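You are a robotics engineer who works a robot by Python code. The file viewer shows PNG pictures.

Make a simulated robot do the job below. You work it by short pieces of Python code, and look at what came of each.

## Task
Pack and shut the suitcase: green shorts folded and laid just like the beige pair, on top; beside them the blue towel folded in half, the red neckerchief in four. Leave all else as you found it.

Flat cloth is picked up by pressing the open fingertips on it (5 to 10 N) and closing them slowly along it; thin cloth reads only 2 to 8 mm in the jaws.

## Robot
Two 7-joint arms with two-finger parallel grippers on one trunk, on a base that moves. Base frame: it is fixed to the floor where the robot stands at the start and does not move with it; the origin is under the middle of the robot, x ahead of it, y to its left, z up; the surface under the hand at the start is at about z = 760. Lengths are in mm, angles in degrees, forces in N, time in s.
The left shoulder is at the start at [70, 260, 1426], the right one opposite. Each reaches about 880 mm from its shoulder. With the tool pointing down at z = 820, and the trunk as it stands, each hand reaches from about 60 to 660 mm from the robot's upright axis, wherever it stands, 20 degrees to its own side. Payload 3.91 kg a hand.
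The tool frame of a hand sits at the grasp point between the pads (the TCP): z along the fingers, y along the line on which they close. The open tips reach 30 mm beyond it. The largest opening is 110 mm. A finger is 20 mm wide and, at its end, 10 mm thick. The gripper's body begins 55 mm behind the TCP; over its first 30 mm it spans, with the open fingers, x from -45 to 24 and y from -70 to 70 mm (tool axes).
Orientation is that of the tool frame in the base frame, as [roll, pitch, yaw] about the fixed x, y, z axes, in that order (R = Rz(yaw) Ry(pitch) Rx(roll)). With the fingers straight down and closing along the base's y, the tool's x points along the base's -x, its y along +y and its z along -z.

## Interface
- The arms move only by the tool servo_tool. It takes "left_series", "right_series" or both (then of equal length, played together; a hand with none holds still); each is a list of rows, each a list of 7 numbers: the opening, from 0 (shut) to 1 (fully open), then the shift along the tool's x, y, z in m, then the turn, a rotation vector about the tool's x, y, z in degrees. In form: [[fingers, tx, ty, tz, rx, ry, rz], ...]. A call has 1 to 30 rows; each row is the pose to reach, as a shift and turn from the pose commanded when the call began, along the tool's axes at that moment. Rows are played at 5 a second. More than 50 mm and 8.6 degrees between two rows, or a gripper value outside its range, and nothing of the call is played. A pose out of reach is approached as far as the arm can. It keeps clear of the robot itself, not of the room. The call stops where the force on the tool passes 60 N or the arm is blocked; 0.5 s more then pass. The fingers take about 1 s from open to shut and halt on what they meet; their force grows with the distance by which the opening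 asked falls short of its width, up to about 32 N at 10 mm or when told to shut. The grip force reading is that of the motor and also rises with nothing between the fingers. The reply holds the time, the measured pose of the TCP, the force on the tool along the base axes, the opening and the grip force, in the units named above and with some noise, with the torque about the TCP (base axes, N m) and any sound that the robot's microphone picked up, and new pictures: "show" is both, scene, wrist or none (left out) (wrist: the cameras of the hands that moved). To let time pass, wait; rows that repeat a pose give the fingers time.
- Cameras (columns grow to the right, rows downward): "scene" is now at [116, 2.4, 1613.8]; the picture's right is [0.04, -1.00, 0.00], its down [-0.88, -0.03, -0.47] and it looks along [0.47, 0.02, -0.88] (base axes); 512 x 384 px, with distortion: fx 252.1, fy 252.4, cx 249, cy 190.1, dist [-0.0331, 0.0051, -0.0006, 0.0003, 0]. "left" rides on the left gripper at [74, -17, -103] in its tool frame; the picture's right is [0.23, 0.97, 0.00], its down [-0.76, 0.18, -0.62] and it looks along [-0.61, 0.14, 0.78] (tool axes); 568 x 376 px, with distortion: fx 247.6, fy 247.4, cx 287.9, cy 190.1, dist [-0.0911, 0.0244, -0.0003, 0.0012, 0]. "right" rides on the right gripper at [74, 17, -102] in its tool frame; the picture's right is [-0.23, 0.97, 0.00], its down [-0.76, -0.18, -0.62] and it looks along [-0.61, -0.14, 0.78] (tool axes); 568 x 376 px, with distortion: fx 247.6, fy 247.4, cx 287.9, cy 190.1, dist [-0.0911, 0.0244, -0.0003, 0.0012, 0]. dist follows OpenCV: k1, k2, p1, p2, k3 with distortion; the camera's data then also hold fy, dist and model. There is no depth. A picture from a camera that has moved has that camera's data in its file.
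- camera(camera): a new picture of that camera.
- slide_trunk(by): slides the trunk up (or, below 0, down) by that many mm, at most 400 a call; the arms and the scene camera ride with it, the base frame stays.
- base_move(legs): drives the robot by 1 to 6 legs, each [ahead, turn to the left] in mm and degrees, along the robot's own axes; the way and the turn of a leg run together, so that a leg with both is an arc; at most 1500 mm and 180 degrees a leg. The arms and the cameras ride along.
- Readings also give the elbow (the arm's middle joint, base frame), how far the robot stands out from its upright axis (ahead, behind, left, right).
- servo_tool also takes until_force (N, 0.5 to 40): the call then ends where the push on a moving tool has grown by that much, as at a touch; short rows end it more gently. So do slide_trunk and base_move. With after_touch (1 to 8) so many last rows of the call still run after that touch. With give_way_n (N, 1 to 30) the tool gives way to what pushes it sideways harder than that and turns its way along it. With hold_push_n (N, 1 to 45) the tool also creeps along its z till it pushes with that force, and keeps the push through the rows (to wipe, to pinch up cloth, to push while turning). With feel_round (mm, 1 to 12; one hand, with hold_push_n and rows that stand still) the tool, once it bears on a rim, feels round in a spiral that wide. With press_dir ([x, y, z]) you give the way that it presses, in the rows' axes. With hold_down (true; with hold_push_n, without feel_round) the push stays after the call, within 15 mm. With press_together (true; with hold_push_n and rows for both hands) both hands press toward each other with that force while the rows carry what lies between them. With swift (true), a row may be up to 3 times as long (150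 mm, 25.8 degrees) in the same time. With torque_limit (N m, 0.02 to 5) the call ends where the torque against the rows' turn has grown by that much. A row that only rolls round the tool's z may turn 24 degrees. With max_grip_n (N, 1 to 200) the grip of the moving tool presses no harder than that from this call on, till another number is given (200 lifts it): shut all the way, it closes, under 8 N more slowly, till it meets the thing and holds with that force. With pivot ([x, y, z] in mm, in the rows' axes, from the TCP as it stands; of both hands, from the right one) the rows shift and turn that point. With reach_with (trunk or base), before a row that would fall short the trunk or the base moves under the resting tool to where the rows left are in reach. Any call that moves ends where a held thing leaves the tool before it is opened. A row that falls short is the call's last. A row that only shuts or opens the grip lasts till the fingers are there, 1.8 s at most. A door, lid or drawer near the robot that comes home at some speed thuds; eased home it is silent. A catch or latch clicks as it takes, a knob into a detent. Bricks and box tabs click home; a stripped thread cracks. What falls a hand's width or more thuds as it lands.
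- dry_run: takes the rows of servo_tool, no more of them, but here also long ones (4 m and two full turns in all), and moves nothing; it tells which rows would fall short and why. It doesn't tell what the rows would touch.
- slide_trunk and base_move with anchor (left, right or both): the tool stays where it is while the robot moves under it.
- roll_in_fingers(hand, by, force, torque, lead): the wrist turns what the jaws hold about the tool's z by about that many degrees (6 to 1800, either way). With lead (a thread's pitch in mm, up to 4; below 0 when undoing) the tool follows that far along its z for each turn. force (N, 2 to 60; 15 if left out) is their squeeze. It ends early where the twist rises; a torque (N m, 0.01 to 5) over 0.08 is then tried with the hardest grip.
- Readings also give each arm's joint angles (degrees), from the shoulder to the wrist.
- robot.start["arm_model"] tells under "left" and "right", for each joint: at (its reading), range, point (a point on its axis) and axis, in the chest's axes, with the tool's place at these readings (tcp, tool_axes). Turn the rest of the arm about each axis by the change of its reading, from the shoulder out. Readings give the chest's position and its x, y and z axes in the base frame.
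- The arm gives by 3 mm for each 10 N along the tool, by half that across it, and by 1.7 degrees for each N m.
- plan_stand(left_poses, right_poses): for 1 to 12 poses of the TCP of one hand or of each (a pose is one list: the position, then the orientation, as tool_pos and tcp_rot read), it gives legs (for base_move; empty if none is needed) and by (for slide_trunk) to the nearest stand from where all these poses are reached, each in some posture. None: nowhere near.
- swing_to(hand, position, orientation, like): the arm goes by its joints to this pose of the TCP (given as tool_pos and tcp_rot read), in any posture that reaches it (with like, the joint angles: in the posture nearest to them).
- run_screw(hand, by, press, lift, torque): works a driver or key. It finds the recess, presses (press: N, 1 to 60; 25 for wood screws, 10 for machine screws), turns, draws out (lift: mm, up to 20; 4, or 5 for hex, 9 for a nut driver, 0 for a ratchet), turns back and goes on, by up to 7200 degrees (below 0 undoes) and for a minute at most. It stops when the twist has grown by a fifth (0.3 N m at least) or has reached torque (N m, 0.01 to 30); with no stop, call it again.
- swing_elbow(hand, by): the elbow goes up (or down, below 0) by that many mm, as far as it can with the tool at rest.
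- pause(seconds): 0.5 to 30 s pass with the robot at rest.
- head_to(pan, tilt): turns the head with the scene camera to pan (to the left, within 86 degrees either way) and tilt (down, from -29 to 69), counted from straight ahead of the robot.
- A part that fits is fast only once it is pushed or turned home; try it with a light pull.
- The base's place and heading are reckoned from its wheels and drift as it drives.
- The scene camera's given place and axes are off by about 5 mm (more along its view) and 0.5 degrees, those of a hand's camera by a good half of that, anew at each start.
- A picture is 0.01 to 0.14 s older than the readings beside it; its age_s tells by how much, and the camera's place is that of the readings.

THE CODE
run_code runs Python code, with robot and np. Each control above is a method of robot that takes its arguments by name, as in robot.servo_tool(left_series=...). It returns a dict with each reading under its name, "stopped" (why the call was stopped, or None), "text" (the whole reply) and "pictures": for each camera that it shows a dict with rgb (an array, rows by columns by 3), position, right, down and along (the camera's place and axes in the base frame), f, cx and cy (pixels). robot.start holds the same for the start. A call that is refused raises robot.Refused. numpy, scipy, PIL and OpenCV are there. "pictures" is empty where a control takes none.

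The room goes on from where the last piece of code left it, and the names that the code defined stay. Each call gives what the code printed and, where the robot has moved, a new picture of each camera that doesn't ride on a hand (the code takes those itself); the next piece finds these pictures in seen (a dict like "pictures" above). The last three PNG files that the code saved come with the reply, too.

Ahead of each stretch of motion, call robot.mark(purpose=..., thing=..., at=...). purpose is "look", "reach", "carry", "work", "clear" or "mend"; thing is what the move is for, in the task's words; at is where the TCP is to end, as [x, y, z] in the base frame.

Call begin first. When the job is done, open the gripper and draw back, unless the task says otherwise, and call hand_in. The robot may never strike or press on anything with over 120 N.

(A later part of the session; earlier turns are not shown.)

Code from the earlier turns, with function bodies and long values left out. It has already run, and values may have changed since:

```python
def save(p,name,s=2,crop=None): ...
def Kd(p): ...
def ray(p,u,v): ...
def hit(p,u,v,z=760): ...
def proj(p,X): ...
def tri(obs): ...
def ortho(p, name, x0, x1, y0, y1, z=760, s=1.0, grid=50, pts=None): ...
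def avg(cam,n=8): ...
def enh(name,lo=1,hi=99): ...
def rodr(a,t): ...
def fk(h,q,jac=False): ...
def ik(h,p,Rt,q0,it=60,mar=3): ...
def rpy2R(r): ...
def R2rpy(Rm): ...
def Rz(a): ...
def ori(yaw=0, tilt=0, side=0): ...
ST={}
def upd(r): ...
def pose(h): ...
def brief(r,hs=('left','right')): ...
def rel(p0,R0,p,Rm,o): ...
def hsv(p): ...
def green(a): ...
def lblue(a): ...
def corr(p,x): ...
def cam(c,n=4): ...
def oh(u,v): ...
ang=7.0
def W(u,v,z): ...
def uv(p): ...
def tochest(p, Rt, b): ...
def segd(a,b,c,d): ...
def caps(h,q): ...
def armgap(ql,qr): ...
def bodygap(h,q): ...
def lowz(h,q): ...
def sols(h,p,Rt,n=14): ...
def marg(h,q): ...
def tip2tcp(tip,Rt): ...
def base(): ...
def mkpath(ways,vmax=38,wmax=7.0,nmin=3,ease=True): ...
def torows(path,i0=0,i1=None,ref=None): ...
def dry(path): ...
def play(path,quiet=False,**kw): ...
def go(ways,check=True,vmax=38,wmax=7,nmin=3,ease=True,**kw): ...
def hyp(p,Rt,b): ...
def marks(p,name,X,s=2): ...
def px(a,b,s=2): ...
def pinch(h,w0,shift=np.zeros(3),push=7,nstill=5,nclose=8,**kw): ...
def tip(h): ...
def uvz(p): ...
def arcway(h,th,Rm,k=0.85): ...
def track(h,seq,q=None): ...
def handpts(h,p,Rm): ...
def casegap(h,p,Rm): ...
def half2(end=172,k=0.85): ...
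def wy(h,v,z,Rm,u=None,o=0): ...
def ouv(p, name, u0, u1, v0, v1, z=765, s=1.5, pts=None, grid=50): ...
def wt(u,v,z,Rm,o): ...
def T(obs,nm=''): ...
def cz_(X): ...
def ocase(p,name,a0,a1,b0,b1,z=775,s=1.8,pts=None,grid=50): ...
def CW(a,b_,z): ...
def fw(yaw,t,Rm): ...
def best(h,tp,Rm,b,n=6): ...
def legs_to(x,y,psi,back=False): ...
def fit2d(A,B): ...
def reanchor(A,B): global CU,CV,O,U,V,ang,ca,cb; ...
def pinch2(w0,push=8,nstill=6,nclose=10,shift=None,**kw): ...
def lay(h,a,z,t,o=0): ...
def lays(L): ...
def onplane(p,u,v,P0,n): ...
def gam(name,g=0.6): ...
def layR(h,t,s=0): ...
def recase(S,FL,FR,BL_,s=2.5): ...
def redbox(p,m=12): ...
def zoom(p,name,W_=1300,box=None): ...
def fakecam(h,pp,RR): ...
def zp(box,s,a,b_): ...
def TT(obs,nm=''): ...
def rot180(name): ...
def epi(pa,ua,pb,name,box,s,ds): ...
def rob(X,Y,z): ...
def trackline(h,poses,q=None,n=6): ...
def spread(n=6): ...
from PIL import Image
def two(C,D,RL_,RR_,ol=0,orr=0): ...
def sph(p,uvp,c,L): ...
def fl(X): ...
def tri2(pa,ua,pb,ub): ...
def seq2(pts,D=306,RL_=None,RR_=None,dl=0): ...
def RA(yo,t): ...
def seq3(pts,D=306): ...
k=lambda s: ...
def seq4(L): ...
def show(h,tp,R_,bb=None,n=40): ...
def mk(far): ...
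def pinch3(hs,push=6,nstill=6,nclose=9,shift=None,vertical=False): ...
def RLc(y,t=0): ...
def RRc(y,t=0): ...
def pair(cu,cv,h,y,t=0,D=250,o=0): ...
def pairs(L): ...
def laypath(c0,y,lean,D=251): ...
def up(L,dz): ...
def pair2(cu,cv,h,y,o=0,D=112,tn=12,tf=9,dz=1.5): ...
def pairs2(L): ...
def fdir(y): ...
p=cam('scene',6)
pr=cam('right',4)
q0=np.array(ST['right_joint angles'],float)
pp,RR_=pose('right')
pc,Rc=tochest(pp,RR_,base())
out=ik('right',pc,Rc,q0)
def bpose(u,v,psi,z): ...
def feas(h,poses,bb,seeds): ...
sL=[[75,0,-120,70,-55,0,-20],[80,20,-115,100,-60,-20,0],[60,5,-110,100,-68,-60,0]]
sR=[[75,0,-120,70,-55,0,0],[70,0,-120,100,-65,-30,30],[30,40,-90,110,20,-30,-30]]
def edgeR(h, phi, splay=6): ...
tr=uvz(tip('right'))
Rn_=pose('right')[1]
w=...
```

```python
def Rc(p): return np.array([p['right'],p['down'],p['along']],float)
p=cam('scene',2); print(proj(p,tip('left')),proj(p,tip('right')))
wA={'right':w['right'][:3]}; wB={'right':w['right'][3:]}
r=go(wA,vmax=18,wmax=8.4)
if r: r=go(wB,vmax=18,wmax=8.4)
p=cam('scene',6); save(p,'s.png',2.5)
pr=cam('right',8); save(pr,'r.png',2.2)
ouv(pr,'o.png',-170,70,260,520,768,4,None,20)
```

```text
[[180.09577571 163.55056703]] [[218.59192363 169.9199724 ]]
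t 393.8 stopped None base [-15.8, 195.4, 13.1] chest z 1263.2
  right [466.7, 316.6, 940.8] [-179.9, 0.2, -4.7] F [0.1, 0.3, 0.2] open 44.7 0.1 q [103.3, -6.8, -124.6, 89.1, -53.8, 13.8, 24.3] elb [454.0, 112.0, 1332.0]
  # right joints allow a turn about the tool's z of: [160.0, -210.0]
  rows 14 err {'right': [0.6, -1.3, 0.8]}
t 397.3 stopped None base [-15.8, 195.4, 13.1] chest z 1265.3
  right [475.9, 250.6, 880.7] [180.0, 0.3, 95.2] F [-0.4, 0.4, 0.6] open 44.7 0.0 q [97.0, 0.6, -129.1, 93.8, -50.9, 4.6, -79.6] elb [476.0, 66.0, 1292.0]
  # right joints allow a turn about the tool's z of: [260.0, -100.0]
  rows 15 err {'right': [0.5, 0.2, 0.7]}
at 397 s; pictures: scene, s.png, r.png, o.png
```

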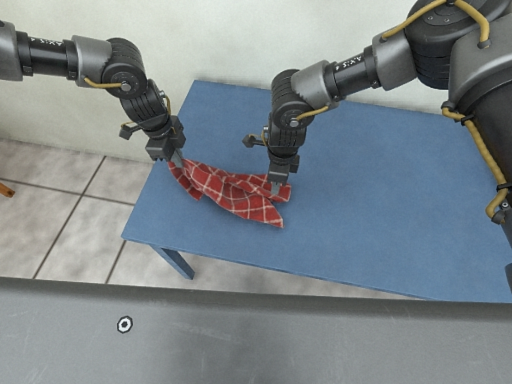

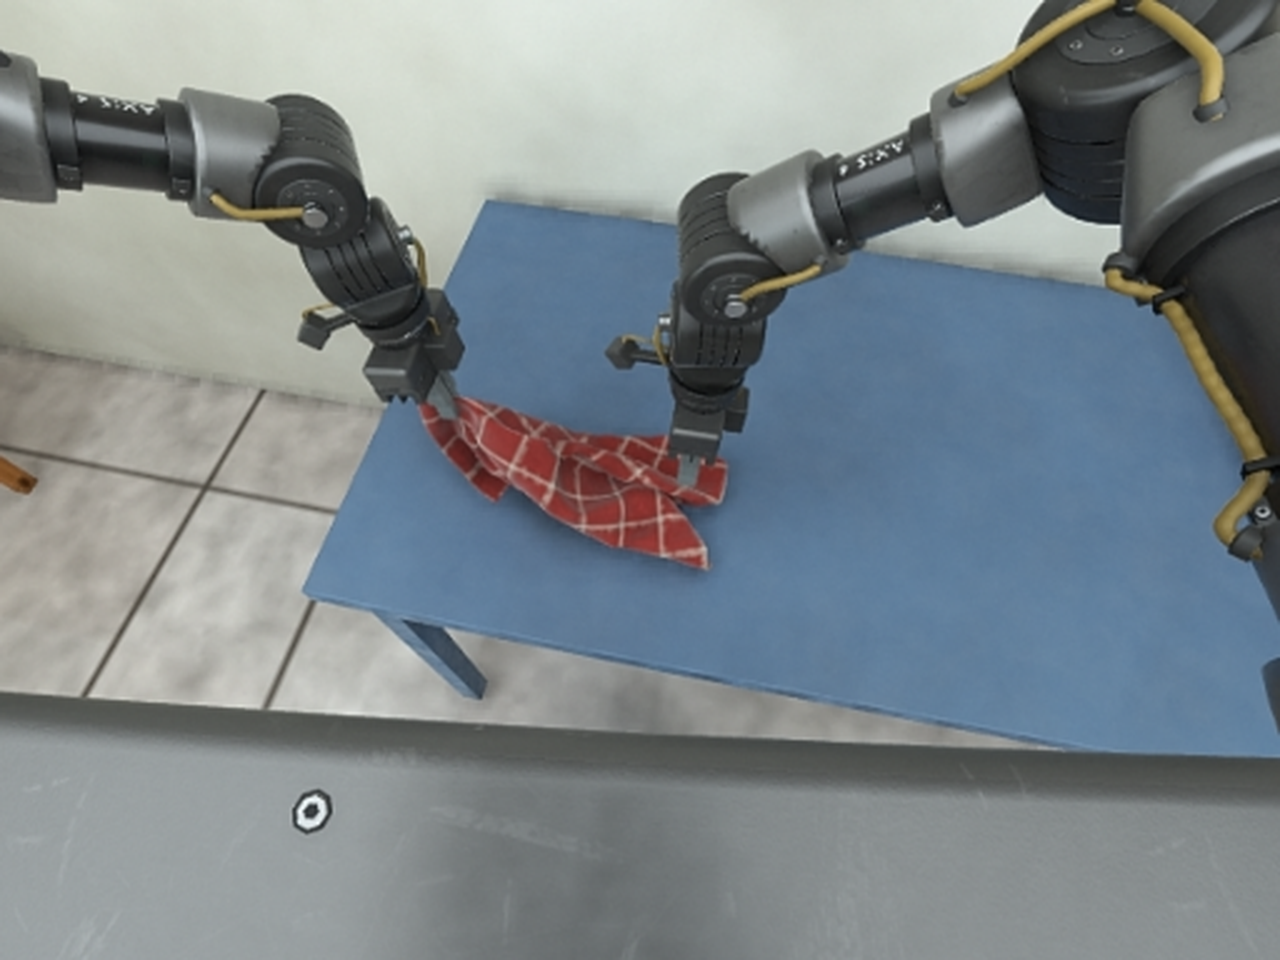

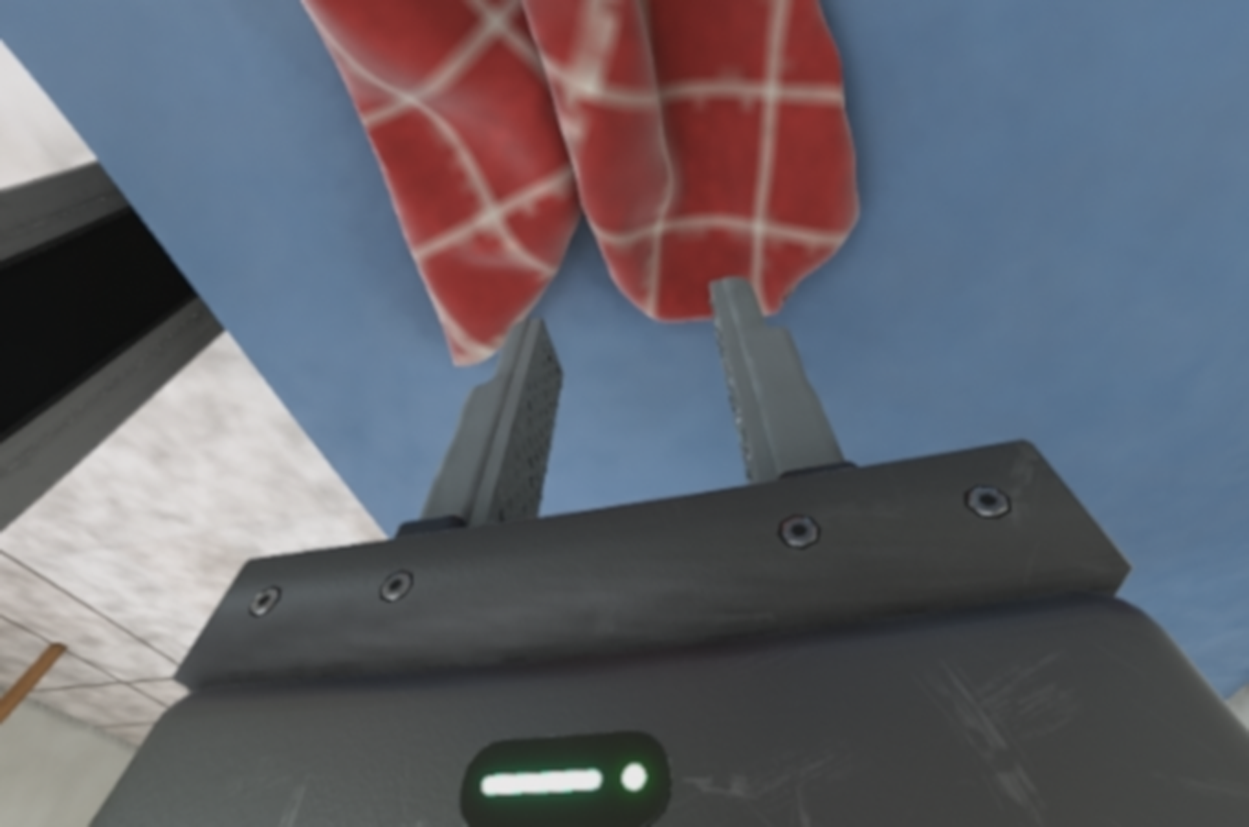

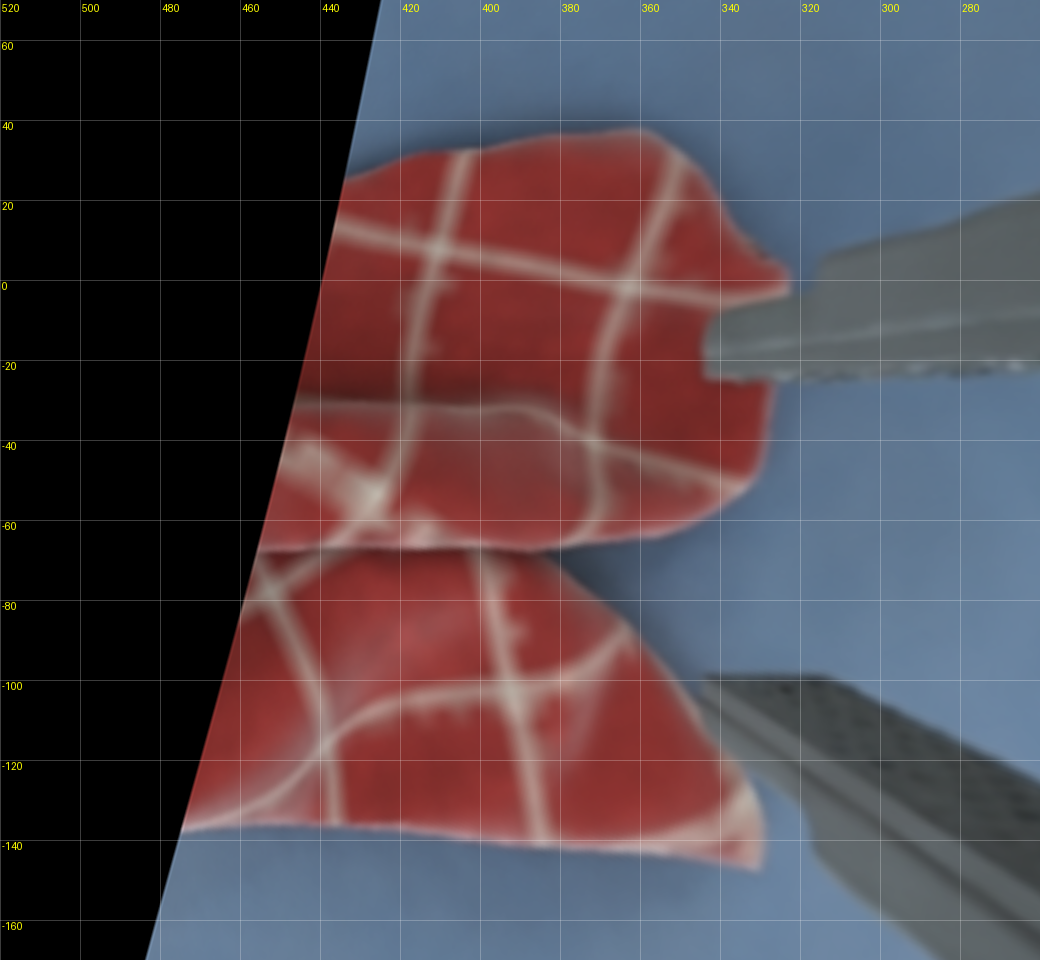

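```python
def RI(y,t=0): return fw(y,t,ori(y-90,0))   # camera on the left
yv=ang+8
fv=np.array([np.cos(np.radians(8)),np.sin(np.radians(8))])
s0=np.array([-83.,398])
w={'right':[wt(*s0,800,RI(yv,3),2),wt(*s0,763,RI(yv,4),2)]}
r=go(w,vmax=14)
w={'right':[wt(*(s0+fv*27),764.8,RI(yv,4),56),wt(*(s0+fv*54),766.6,RI(yv,4),110)]}
r=go(w,vmax=5)
w={'right':[wt(*(s0+fv*58),815,RI(yv,2),100)]}
r=go(w,vmax=14)
p=cam('scene',6); save(p,'s.png',2.5)
pr=cam('right',8); save(pr,'r.png',2.2)
ouv(pr,'o.png',-150,90,260,520,764,4,None,20)
```

```text
t 399.6 stopped None base [-15.8, 195.3, 13.1] chest z 1261.7
  right [440.5, 272.8, 793.3] [175.9, 0.0, 103.5] F [0.1, 0.2, 1.0] open 0.0 22.6 q [83.1, -2.5, -125.9, 88.4, -54.3, -10.1, -89.0] elb [466.0, 85.0, 1198.0]
  # right joints allow a turn about the tool's z of: [270.0, -90.0]
  rows 9 err {'right': [0.4, -0.2, 0.4]}
t 402.5 stopped None base [-15.8, 195.4, 13.1] chest z 1263.1
  right [492.0, 285.4, 796.2] [176.3, 0.1, 103.4] F [-0.3, 0.2, 0.9] open 109.8 0.1 q [82.6, -3.2, -124.9, 76.0, -54.3, -3.1, -98.5] elb [463.0, 90.0, 1197.0]
  # right joints allow a turn about the tool's z of: [290.0, -80.0]
  rows 13 err {'right': [-0.6, -0.0, -0.3]}
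t 403.8 stopped None base [-15.8, 195.4, 13.1] chest z 1263.1
  right [496.8, 286.3, 844.6] [177.4, 0.0, 103.5] F [0.3, 0.5, 0.2] open 100.8 0.1 q [87.8, -1.8, -121.8, 80.2, -58.0, 0.4, -96.7] elb [471.0, 83.0, 1232.0]
  # right joints allow a turn about the tool's z of: [280.0, -90.0]
  rows 5 err {'right': [-0.7, -0.3, -0.4]}
at 404 s; pictures: scene, s.png, r.png, o.png
```

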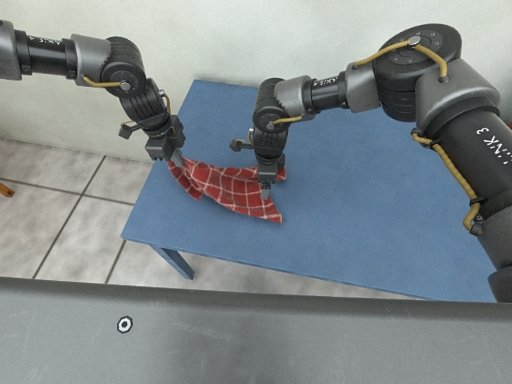

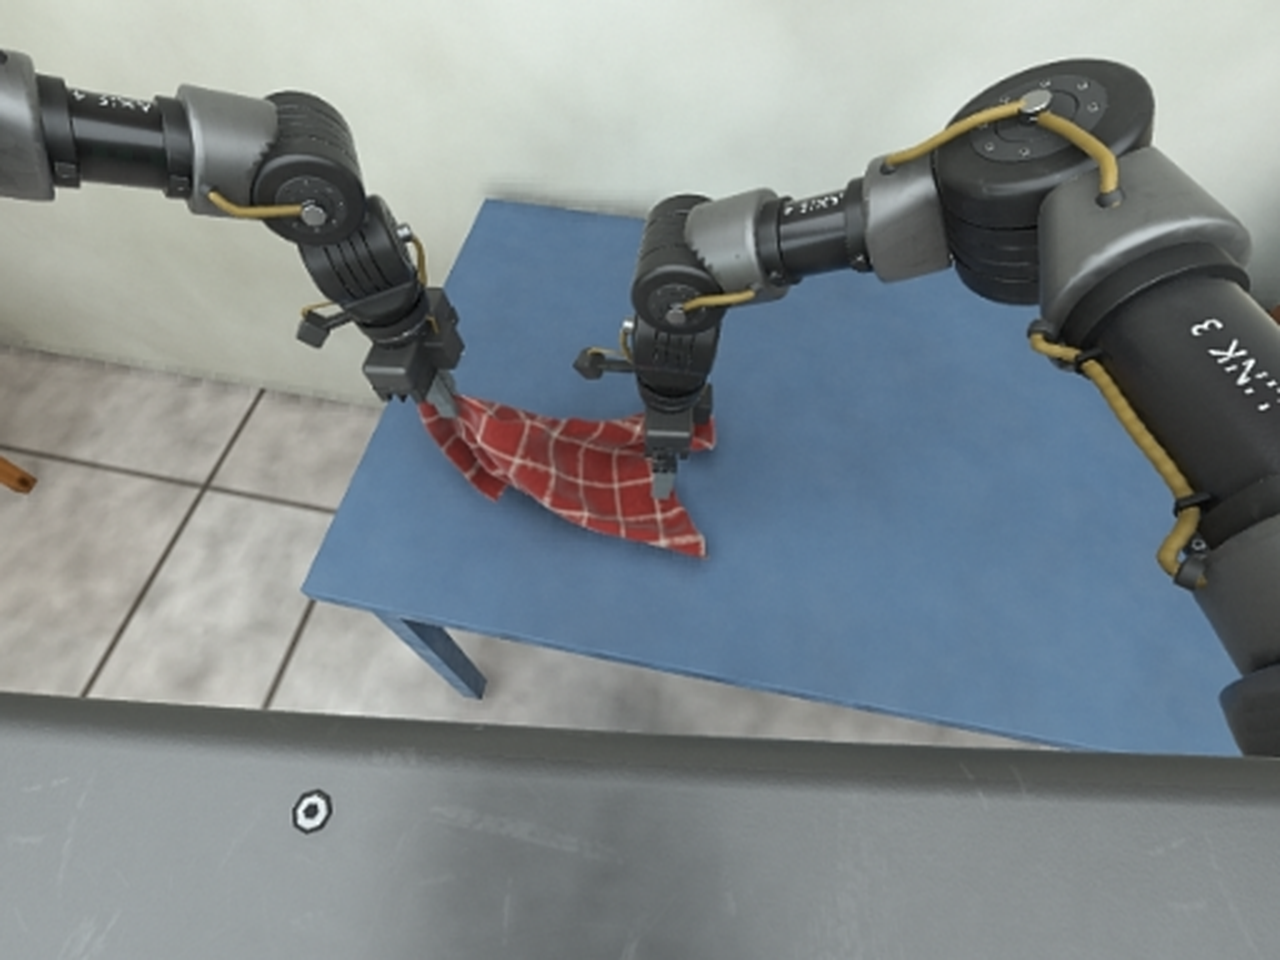

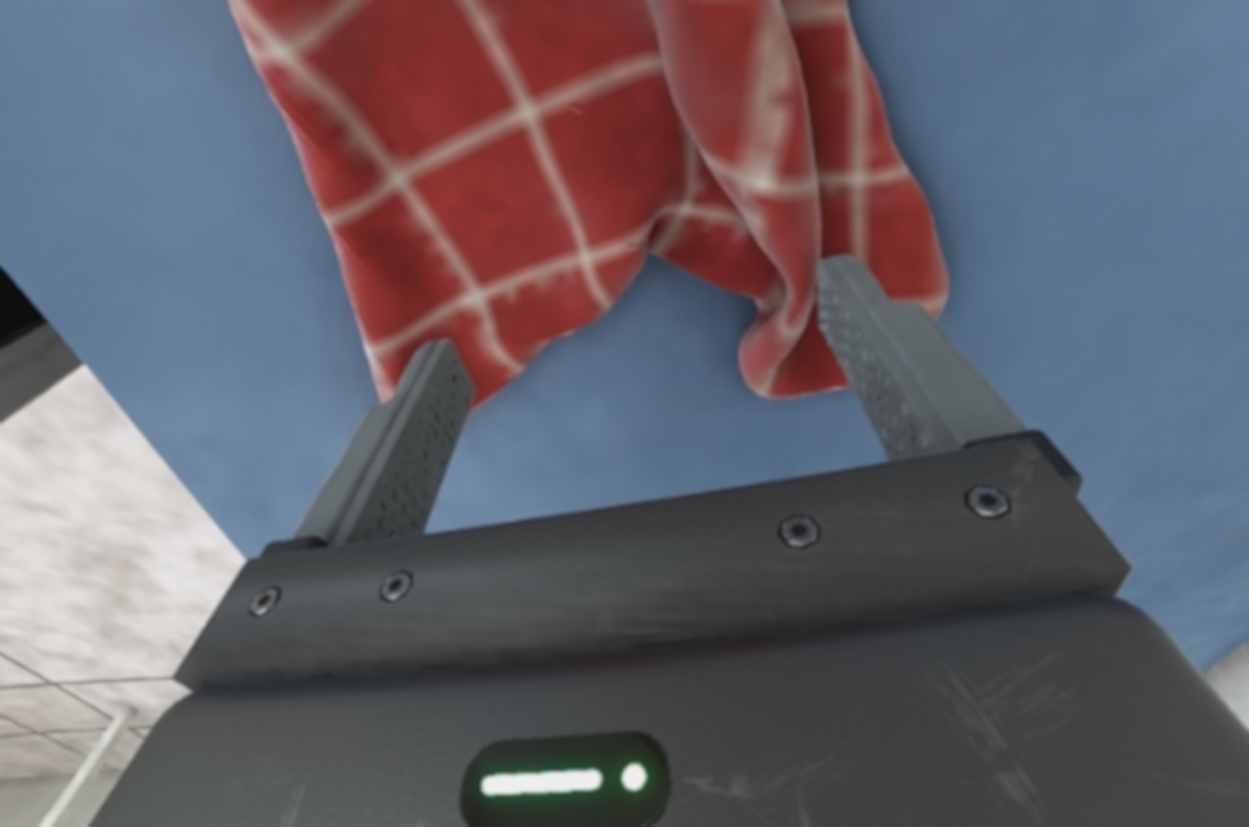

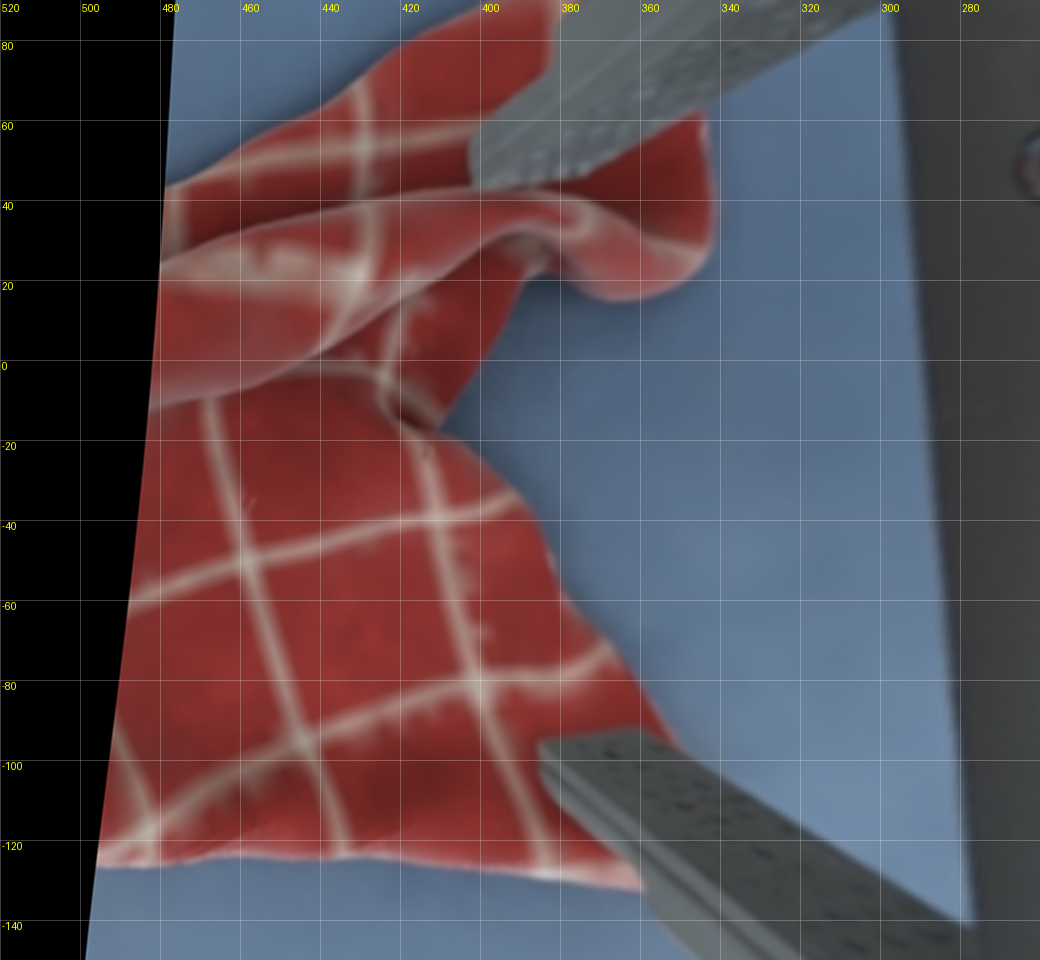

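```python
yv=ang+4
w={'right':[wt(-22,426,795,RI(yv,1),4),wt(-22,427,767,RI(yv,1),4)]}
r=go(w,vmax=14)
w={'right':[wt(-3,428,766,RI(yv,1),40)]}
r=go(w,vmax=5)
pr=cam('right',4); save(pr,'r0.png',2.2)
```

```text
t 405.2 stopped None base [-15.8, 195.4, 13.1] chest z 1263.1
  right [500.4, 308.5, 797.2] [179.2, -0.1, 99.0] F [-0.4, 0.7, 0.8] open 3.1 0.4 q [81.4, -7.1, -123.9, 66.3, -56.2, 3.8, -98.4] elb [452.0, 113.0, 1190.0]
  # right joints allow a turn about the tool's z of: [290.0, -90.0]
  rows 5 err {'right': [0.8, 0.6, 0.2]}
t 406.7 stopped None base [-15.8, 195.4, 13.1] chest z 1263.1
  right [517.9, 310.7, 796.3] [179.1, -0.1, 99.5] F [0.3, 0.2, 0.7] open 40.5 0.1 q [81.1, -8.2, -125.1, 61.1, -55.6, 6.7, -101.8] elb [449.0, 120.0, 1188.0]
  # right joints allow a turn about the tool's z of: [300.0, -80.0]
  rows 5 err {'right': [-0.6, 0.0, 0.3]}
at 407 s; pictures: scene, r0.png
```

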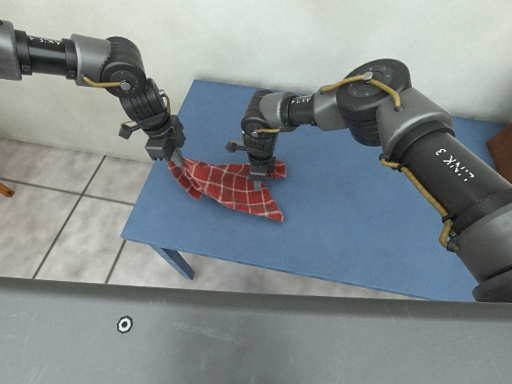

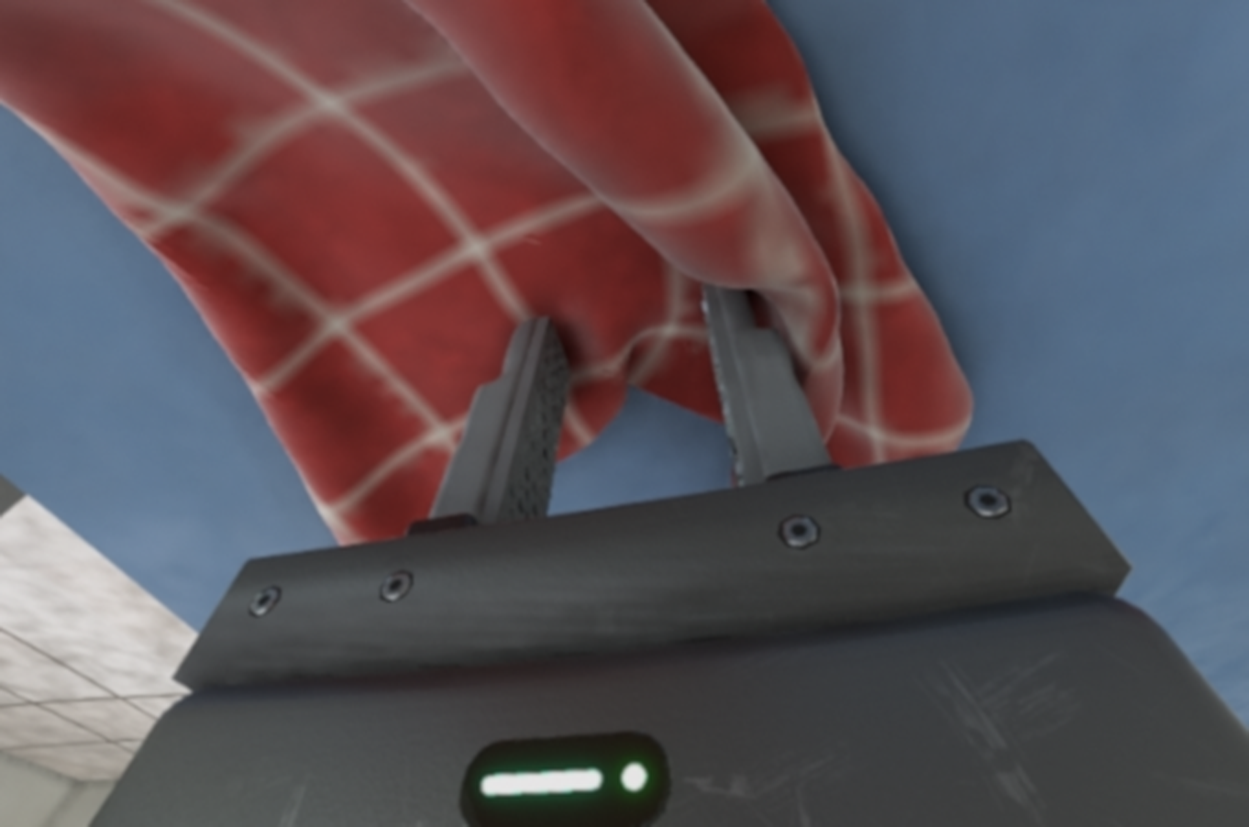

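```python
print(uvz(hit(pr,678/2.2,300/2.2,763)),uvz(hit(pr,672/2.2,333/2.2,763)),uvz(tip('right')))
w={'right':[wt(6,429,765.5,RI(yv,0),42)]}
r=go(w,vmax=5,nmin=2)
r=pinch3(('right',),6,3,9)
pr=cam('right',4); save(pr,'r0.png',2.2)
```

```text
[ 11.1 435.5 763. ] [  8.3 425.7 763. ] [ -3.6 428.1 766.3]
t 407.7 stopped None base [-15.8, 195.4, 13.1] chest z 1263.1
  right [528.0, 312.3, 795.1] [179.6, 0.0, 99.5] F [-0.1, 0.2, 0.8] open 40.5 0.1 q [80.7, -9.3, -126.1, 56.8, -55.5, 9.6, -104.0] elb [445.0, 126.0, 1185.0]
  # right joints allow a turn about the tool's z of: [350.0, -80.0]
  rows 3 err {'right': [0.1, -0.3, -0.4]}
t 416.1 stopped None base [-15.8, 195.4, 13.1] chest z 1263.2
  left [446.1, 522.6, 909.2] [179.8, 8.7, 95.5] F [0.0, 0.1, -0.2] open 2.0 31.6 q [96.2, 29.6, -121.3, 98.2, -53.7, 5.7, 60.3] elb [289.0, 704.0, 1284.0]
  right [528.7, 313.0, 792.1] [179.8, -0.1, 99.3] F [0.5, -0.5, 7.8] open 2.4 32.3 q [80.2, -9.7, -126.3, 55.5, -55.4, 10.1, -104.4] elb [443.0, 128.0, 1182.0]
  # right joints allow a turn about the tool's z of: [360.0, -80.0]
at 416 s; pictures: scene, r0.png
```

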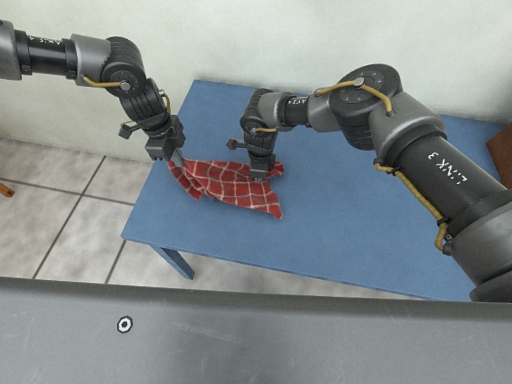

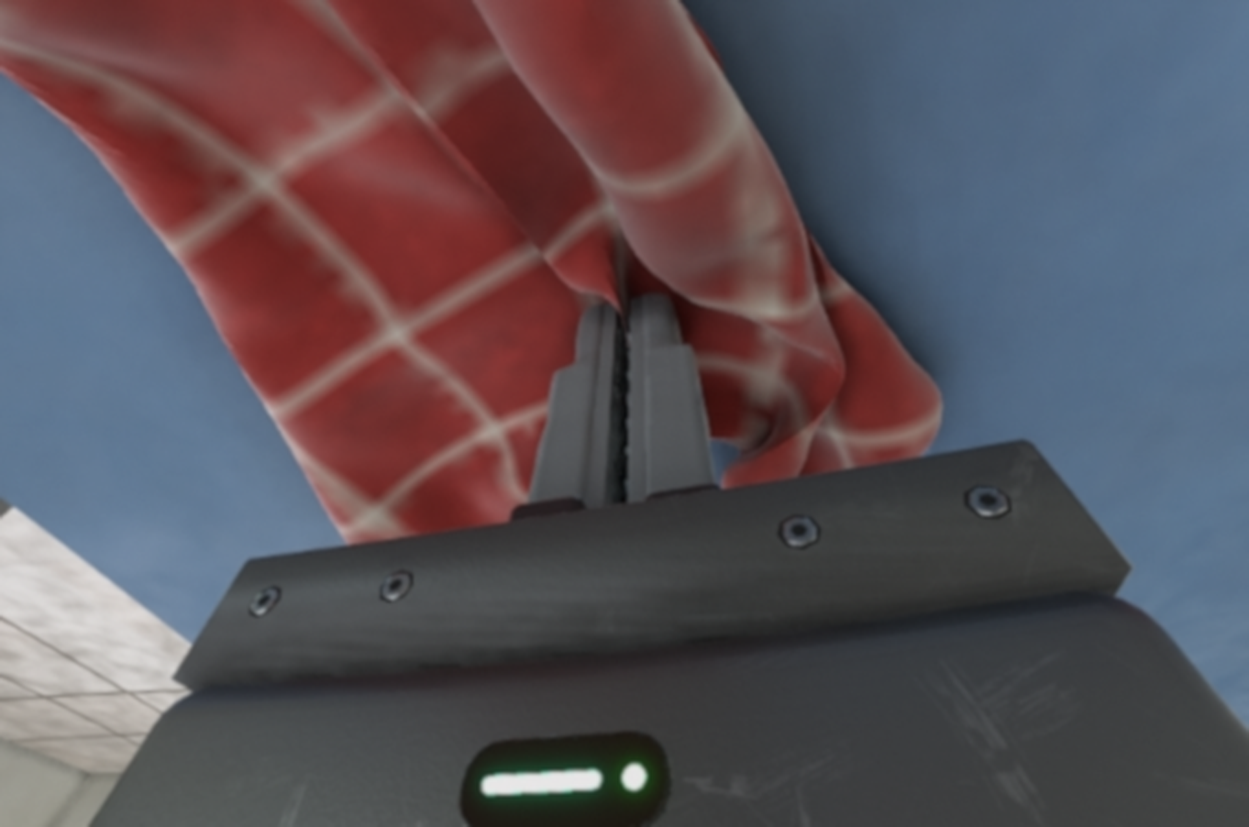

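```python
def pair3(cu,cv,h,y,D=285,o=0,sl=0,sr=0,dzl=0):
    # y: the pair's forward axis; both cameras point to the pair's left
    a_=np.radians(y-ang); d=np.array([-np.sin(a_),np.cos(a_)]); c=np.array([cu,cv],float)
    return wt(*(c+d*D/2),760+h+dzl,ori(y-90,sl),o), wt(*(c-d*D/2),760+h,ori(y-90,sr),o)
def pairs3(L):
    q=[pair3(*x) for x in L]
    return {'left':[a for a,_ in q],'right':[c for _,c in q]}
w=pairs3([(-70,490,215,ang+8,270,0,2,0,-10),(-80,470,245,ang+12,286,0,0,0,-10)])
w['left'].insert(0,wt(-55,639,890,ori(ang-90,7),0)); w['right'].insert(0,wt(0,420,850,RI(yv,0),0))
r=go(w,vmax=22)
robot.pause(seconds=0.6) if False else None
p=cam('scene',6); p=cam('scene',6); save(p,'s.png',2.5)
pl=cam('left',4); pr=cam('right',4); save(pl,'l.png',2); save(pr,'r.png',2)
```

```text
t 420.0 stopped None base [-15.8, 195.4, 13.1] chest z 1262.2
  left [396.5, 482.7, 1025.1] [-179.6, 0.3, 107.4] F [0.0, -0.9, -0.5] open 2.0 31.9 q [110.1, 25.9, -114.5, 116.9, -67.9, 9.6, 93.1] elb [289.0, 679.0, 1372.0]
  right [480.8, 209.3, 1033.4] [-180.0, 0.1, 107.1] F [-0.4, 1.6, 0.2] open 2.4 31.5 q [108.0, 13.8, -109.5, 106.8, -70.6, 12.4, -91.9] elb [477.0, -19.0, 1368.0]
  # left joints allow a turn about the tool's z of: [270.0, -80.0]
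  # right joints allow a turn about the tool's z of: [260.0, -80.0]
  rows 16 err {'left': [0.7, 0.8, 0.1], 'right': [-0.2, 0.4, -1.6]}
at 421 s; pictures: scene, s.png, l.png, r.png
```

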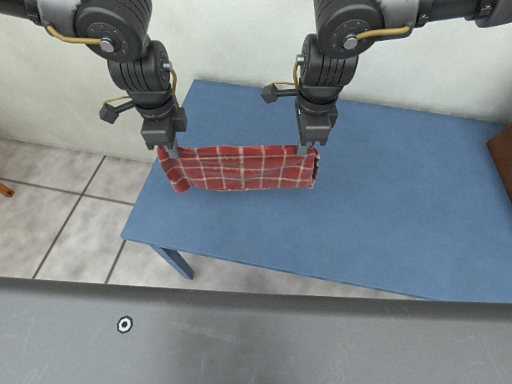

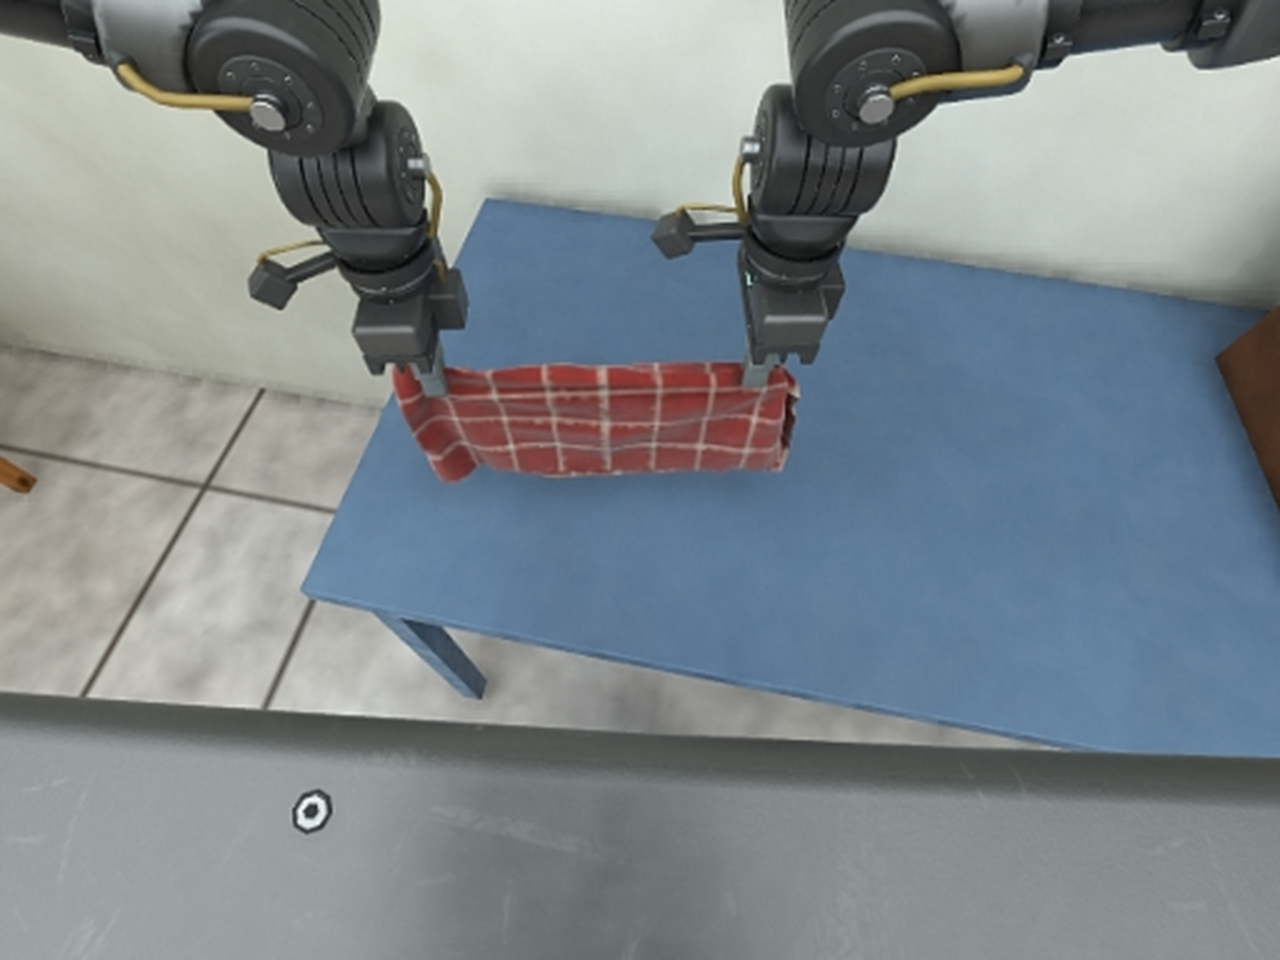

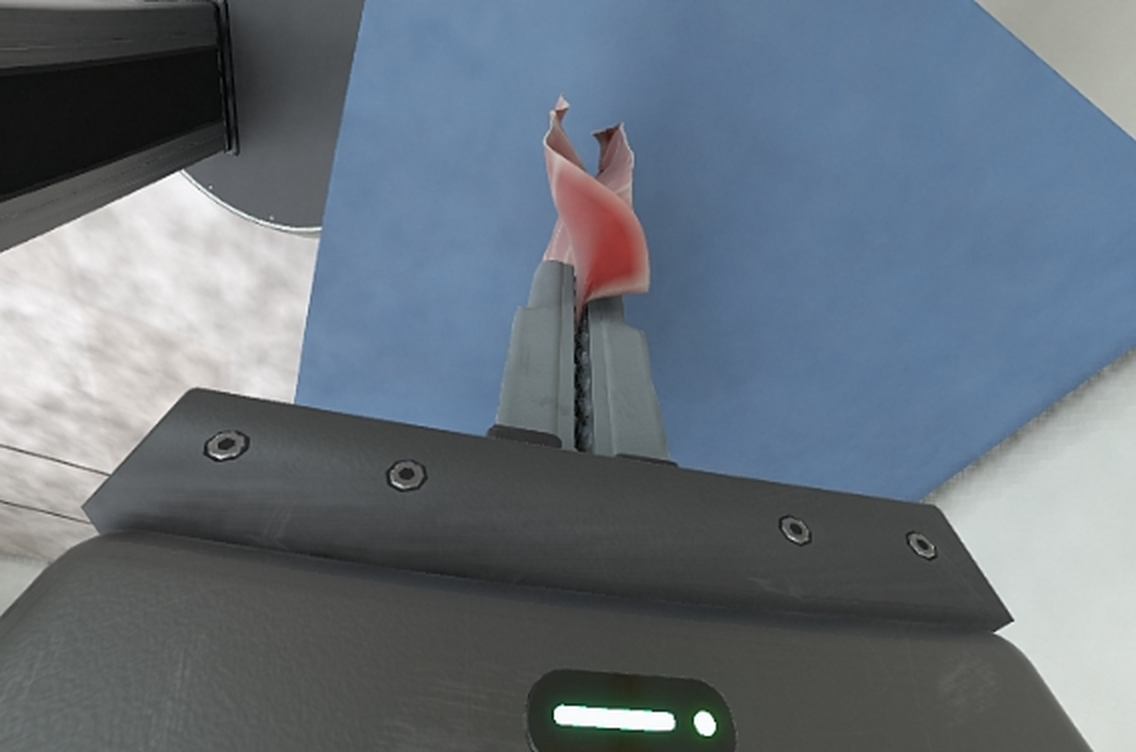

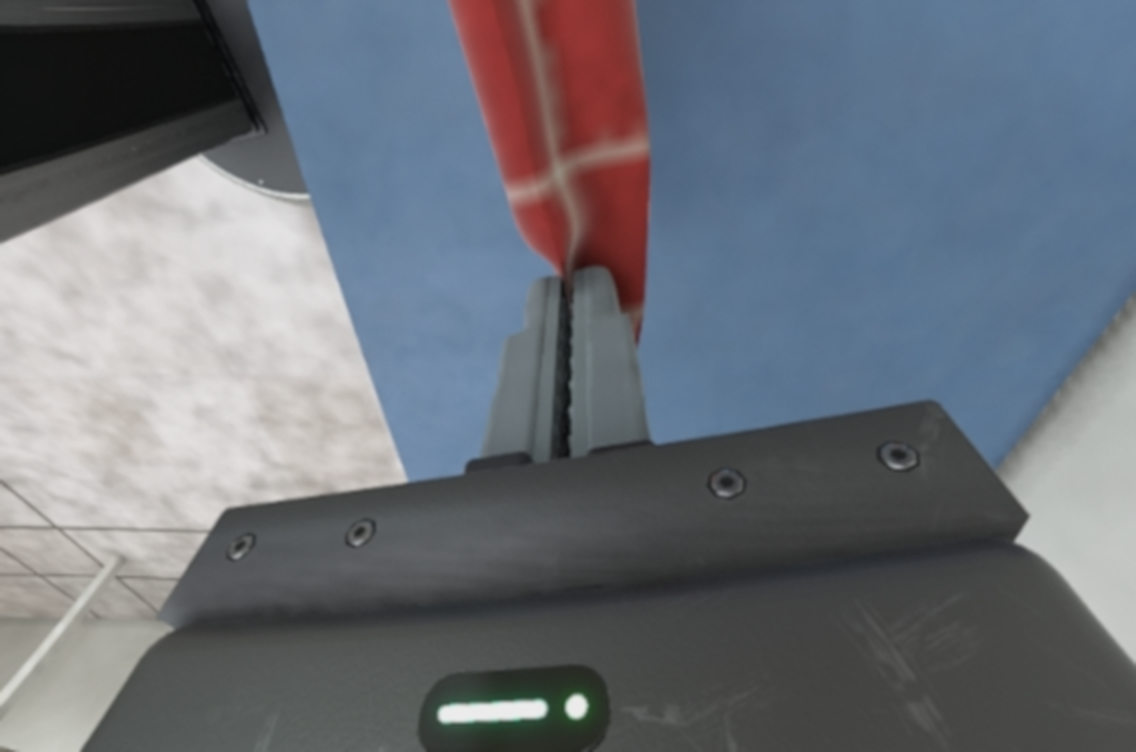

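```python
p=cam('scene',12)
im=Image.fromarray(p['rgb'].astype(np.uint8)).crop((150,130,330,205)).resize((1620,675),Image.BICUBIC); im.save('z.png')
im=Image.fromarray(p['rgb'].astype(np.uint8)).crop((275,135,330,195)).resize((880,960),Image.BICUBIC); im.save('z2.png')
```

```text
at 421 s; pictures: z.png, z2.png
```

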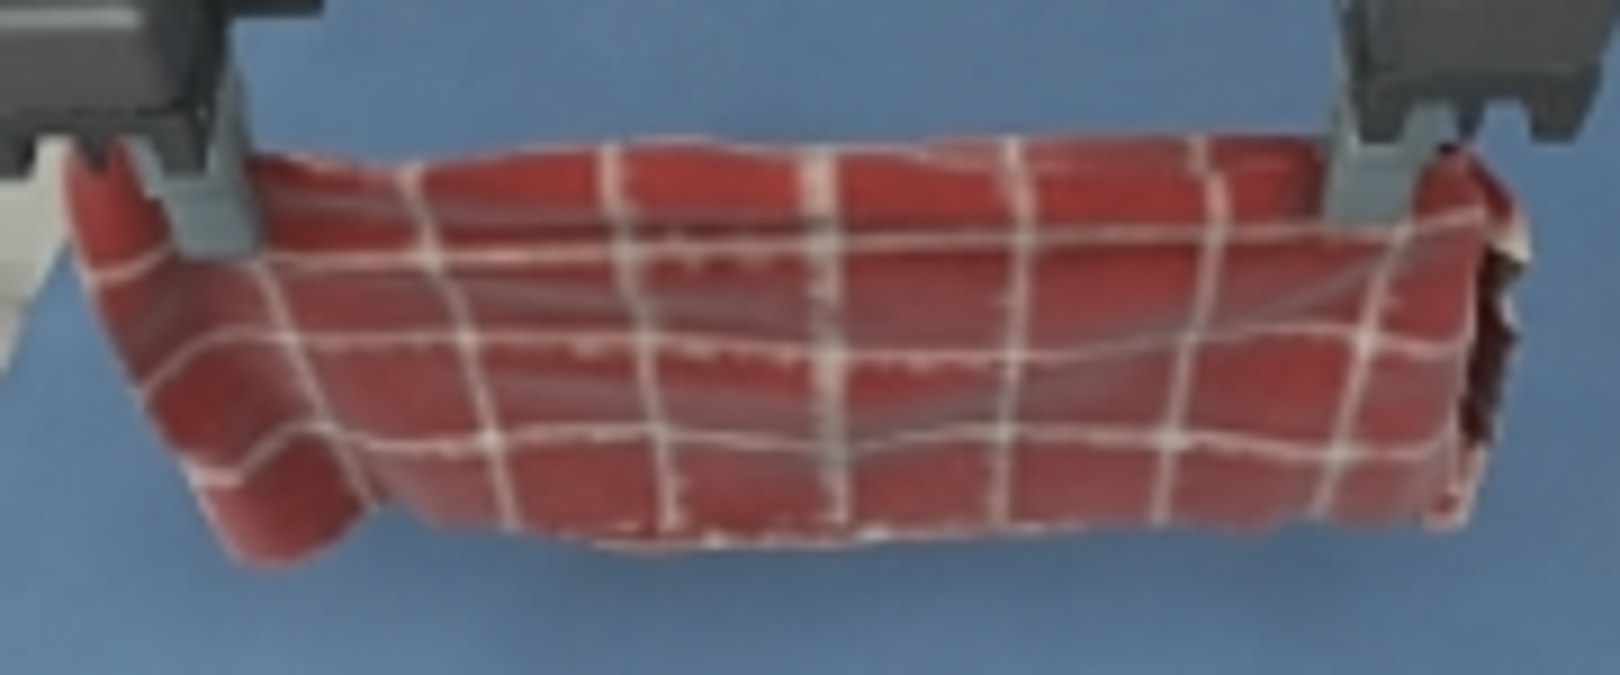

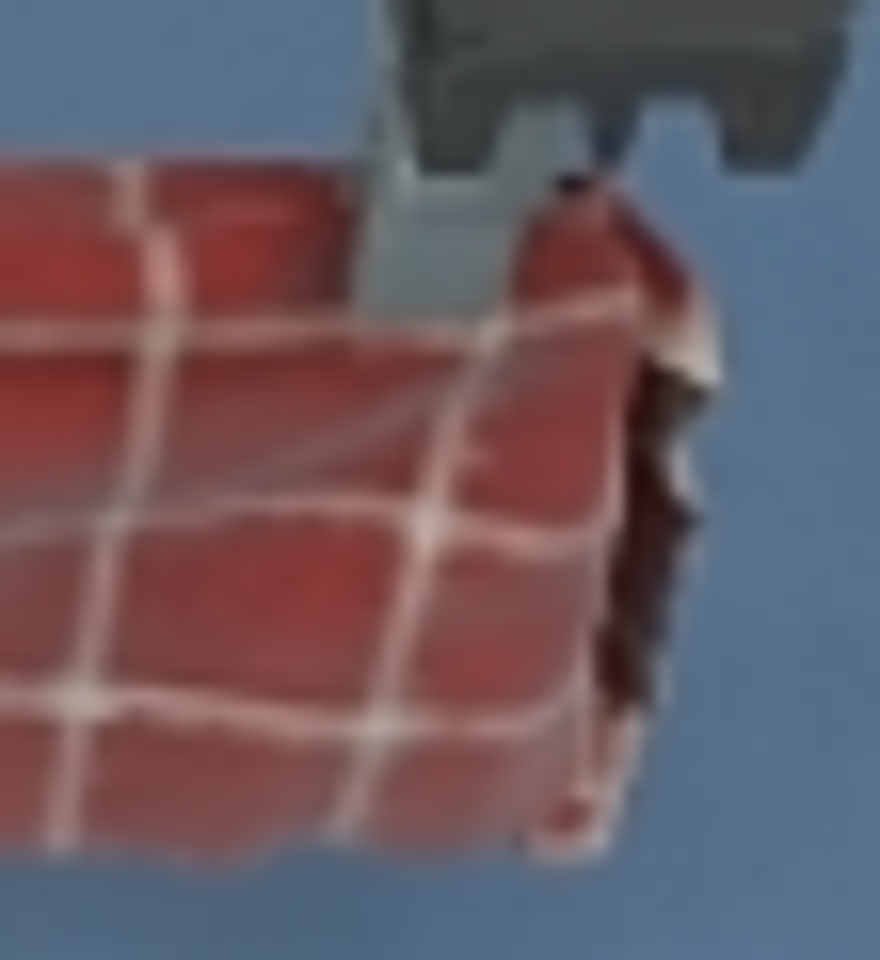

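```python
pz=cam('scene',6)
e1=uvz(hit(pz,150,246.5,760)); 
ouv(pz,'o.png',-330,-190,100,760,760,1.8,None,20)
def side(ur,va,tl=15,tr=0,D=284):
    prof=[(-3,200),(2,176),(25,156),(65,127),(108,90),(150,48),(188,9)]
    w={'left':[],'right':[]}
    for s,h in prof:
        w['left'].append(wt(ur+D,va-s,760+h-4,ori(ang+180,-tl),0))
        w['right'].append(wt(ur,va-s,760+h+1,ori(ang+180,tr),0))
    return w
def turn(ur,va,tl=15,tr=0,D=284):
    c=np.array([ur+D/2,va]); cs=np.array([-80,470.])
    w={'left':[],'right':[]}
    for s in (.33,.66,1):
        y=ang+12-102*s; a_=np.radians(y-ang); d=np.array([-np.sin(a_),np.cos(a_)]); cc=cs+(c-cs)*s
        h=245-35*s
        w['left'].append(wt(*(cc+d*D/2),760+h-10+6*s,ori(y-90,-tl*s),0)); w['right'].append(wt(*(cc-d*D/2),760+h,ori(y-90,tr*s),0))
    return w
for va in (500,515,530):
    for tl_ in (10,20):
        a1=turn(-252,va,tl_); a2=side(-252,va,tl_)
        print(va,tl_,dry(mkpath({h:a1[h]+a2[h] for h in a1},45,8.4))[:330])
```

```text
500 10 left hand would fall short: row 22, 23 (row 22: the arm would meet the robot's body; short by 23.0 mm and 0.0 degrees; no clear posture reaches the last pose from here; it does with the base 200.0 mm ahead and 0.0 to the left; it does with the tool turned by [3.0, -30.0, 0.0] degrees about the base axes; with reach_with the robo
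500 20 every row is in reach
515 10 left hand would fall short: row 22, 23 (row 22: the arm would meet the robot's body; short by 6.0 mm and 0.0 degrees; no clear posture reaches the last pose from here; it does with the base 200.0 mm ahead and 0.0 to the left; it does with the tool turned by [-15.0, -1.0, -3.0] degrees about the base axes; with reach_with the rob
515 20 every row is in reach
530 10 left hand would fall short: row 23 (row 23: the arm would meet the robot's body; short by 5.0 mm and 0.0 degrees; no clear posture reaches the last pose from here; it does with the base 200.0 mm ahead and 0.0 to the left; it does with the tool turned by [-9.0, -12.0, -2.0] degrees about the base axes; with reach_with the robot l
530 20 every row is in reach
at 421 s; pictures: scene, o.png
```

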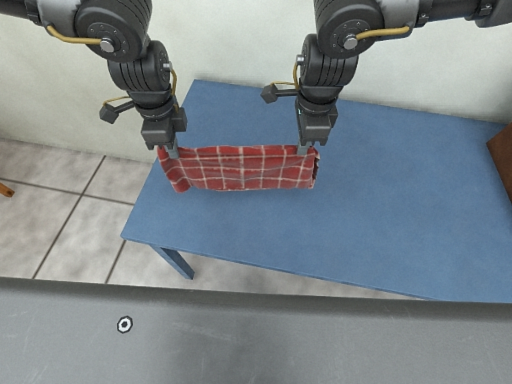

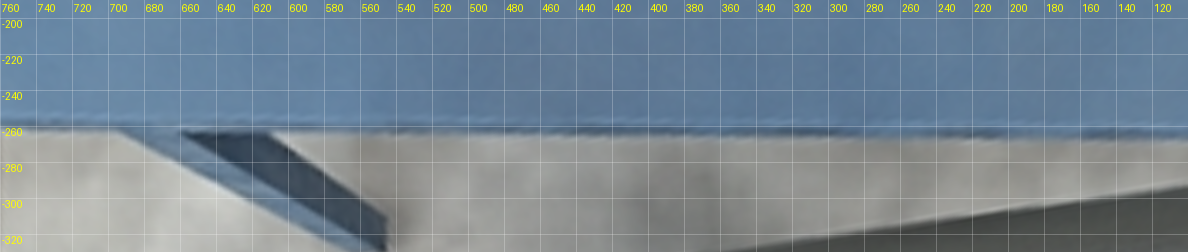

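```python
ur,va=-245,525
for tl_ in (14,16,18,20):
    a1=turn(ur,va,tl_); a2=side(ur,va,tl_)
    a3={'left':[wt(ur+284,va-206,768,ori(ang+180,-tl_),24)],'right':[wt(ur,va-206,768,ori(ang+180,0),24)]}
    s_=dry(mkpath({h:a1[h]+a2[h]+a3[h] for h in a1},45,8.4)); print(tl_,s_[:200])
    if s_.startswith('every'): break
robot.mark(purpose="mend",thing="red neckerchief",at=[float(x) for x in a2['right'][-1][0]])
r=go(a1,vmax=20,wmax=6)
p=cam('scene',6); p=cam('scene',6); save(p,'s.png',2.5)
pl=cam('left',4); pr=cam('right',4); save(pl,'l.png',2); save(pr,'r.png',2)
```

```text
14 left hand would fall short: row 23 (row 23: the arm would meet the robot's body; short by 7.0 mm and 0.0 degrees; no clear posture reaches the last pose from here; it does with the base 200.0 mm ahead
16 every row is in reach
t 425.8 stopped None base [-15.8, 195.4, 13.1] chest z 1262.2
  left [543.7, 410.1, 995.0] [-180.0, -16.1, 5.5] F [-0.2, 0.3, 0.0] open 2.0 31.7 q [109.9, 5.5, -127.8, 93.0, -50.3, 2.2, -10.5] elb [344.0, 560.0, 1374.0]
  right [268.6, 383.7, 999.5] [179.9, 0.3, 5.6] F [0.4, 0.3, 0.5] open 2.4 32.4 q [105.7, -22.0, -103.3, 103.9, -67.8, 9.8, 43.7] elb [394.0, 200.0, 1347.0]
  # left joints allow a turn about the tool's z of: [170.0, -190.0]
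  # right joints allow a turn about the tool's z of: [130.0, -60.0]
  rows 21 err {'left': [0.2, -0.4, 0.2], 'right': [-0.4, -1.1, -0.5]}
at 427 s; pictures: scene, s.png, l.png, r.png
```

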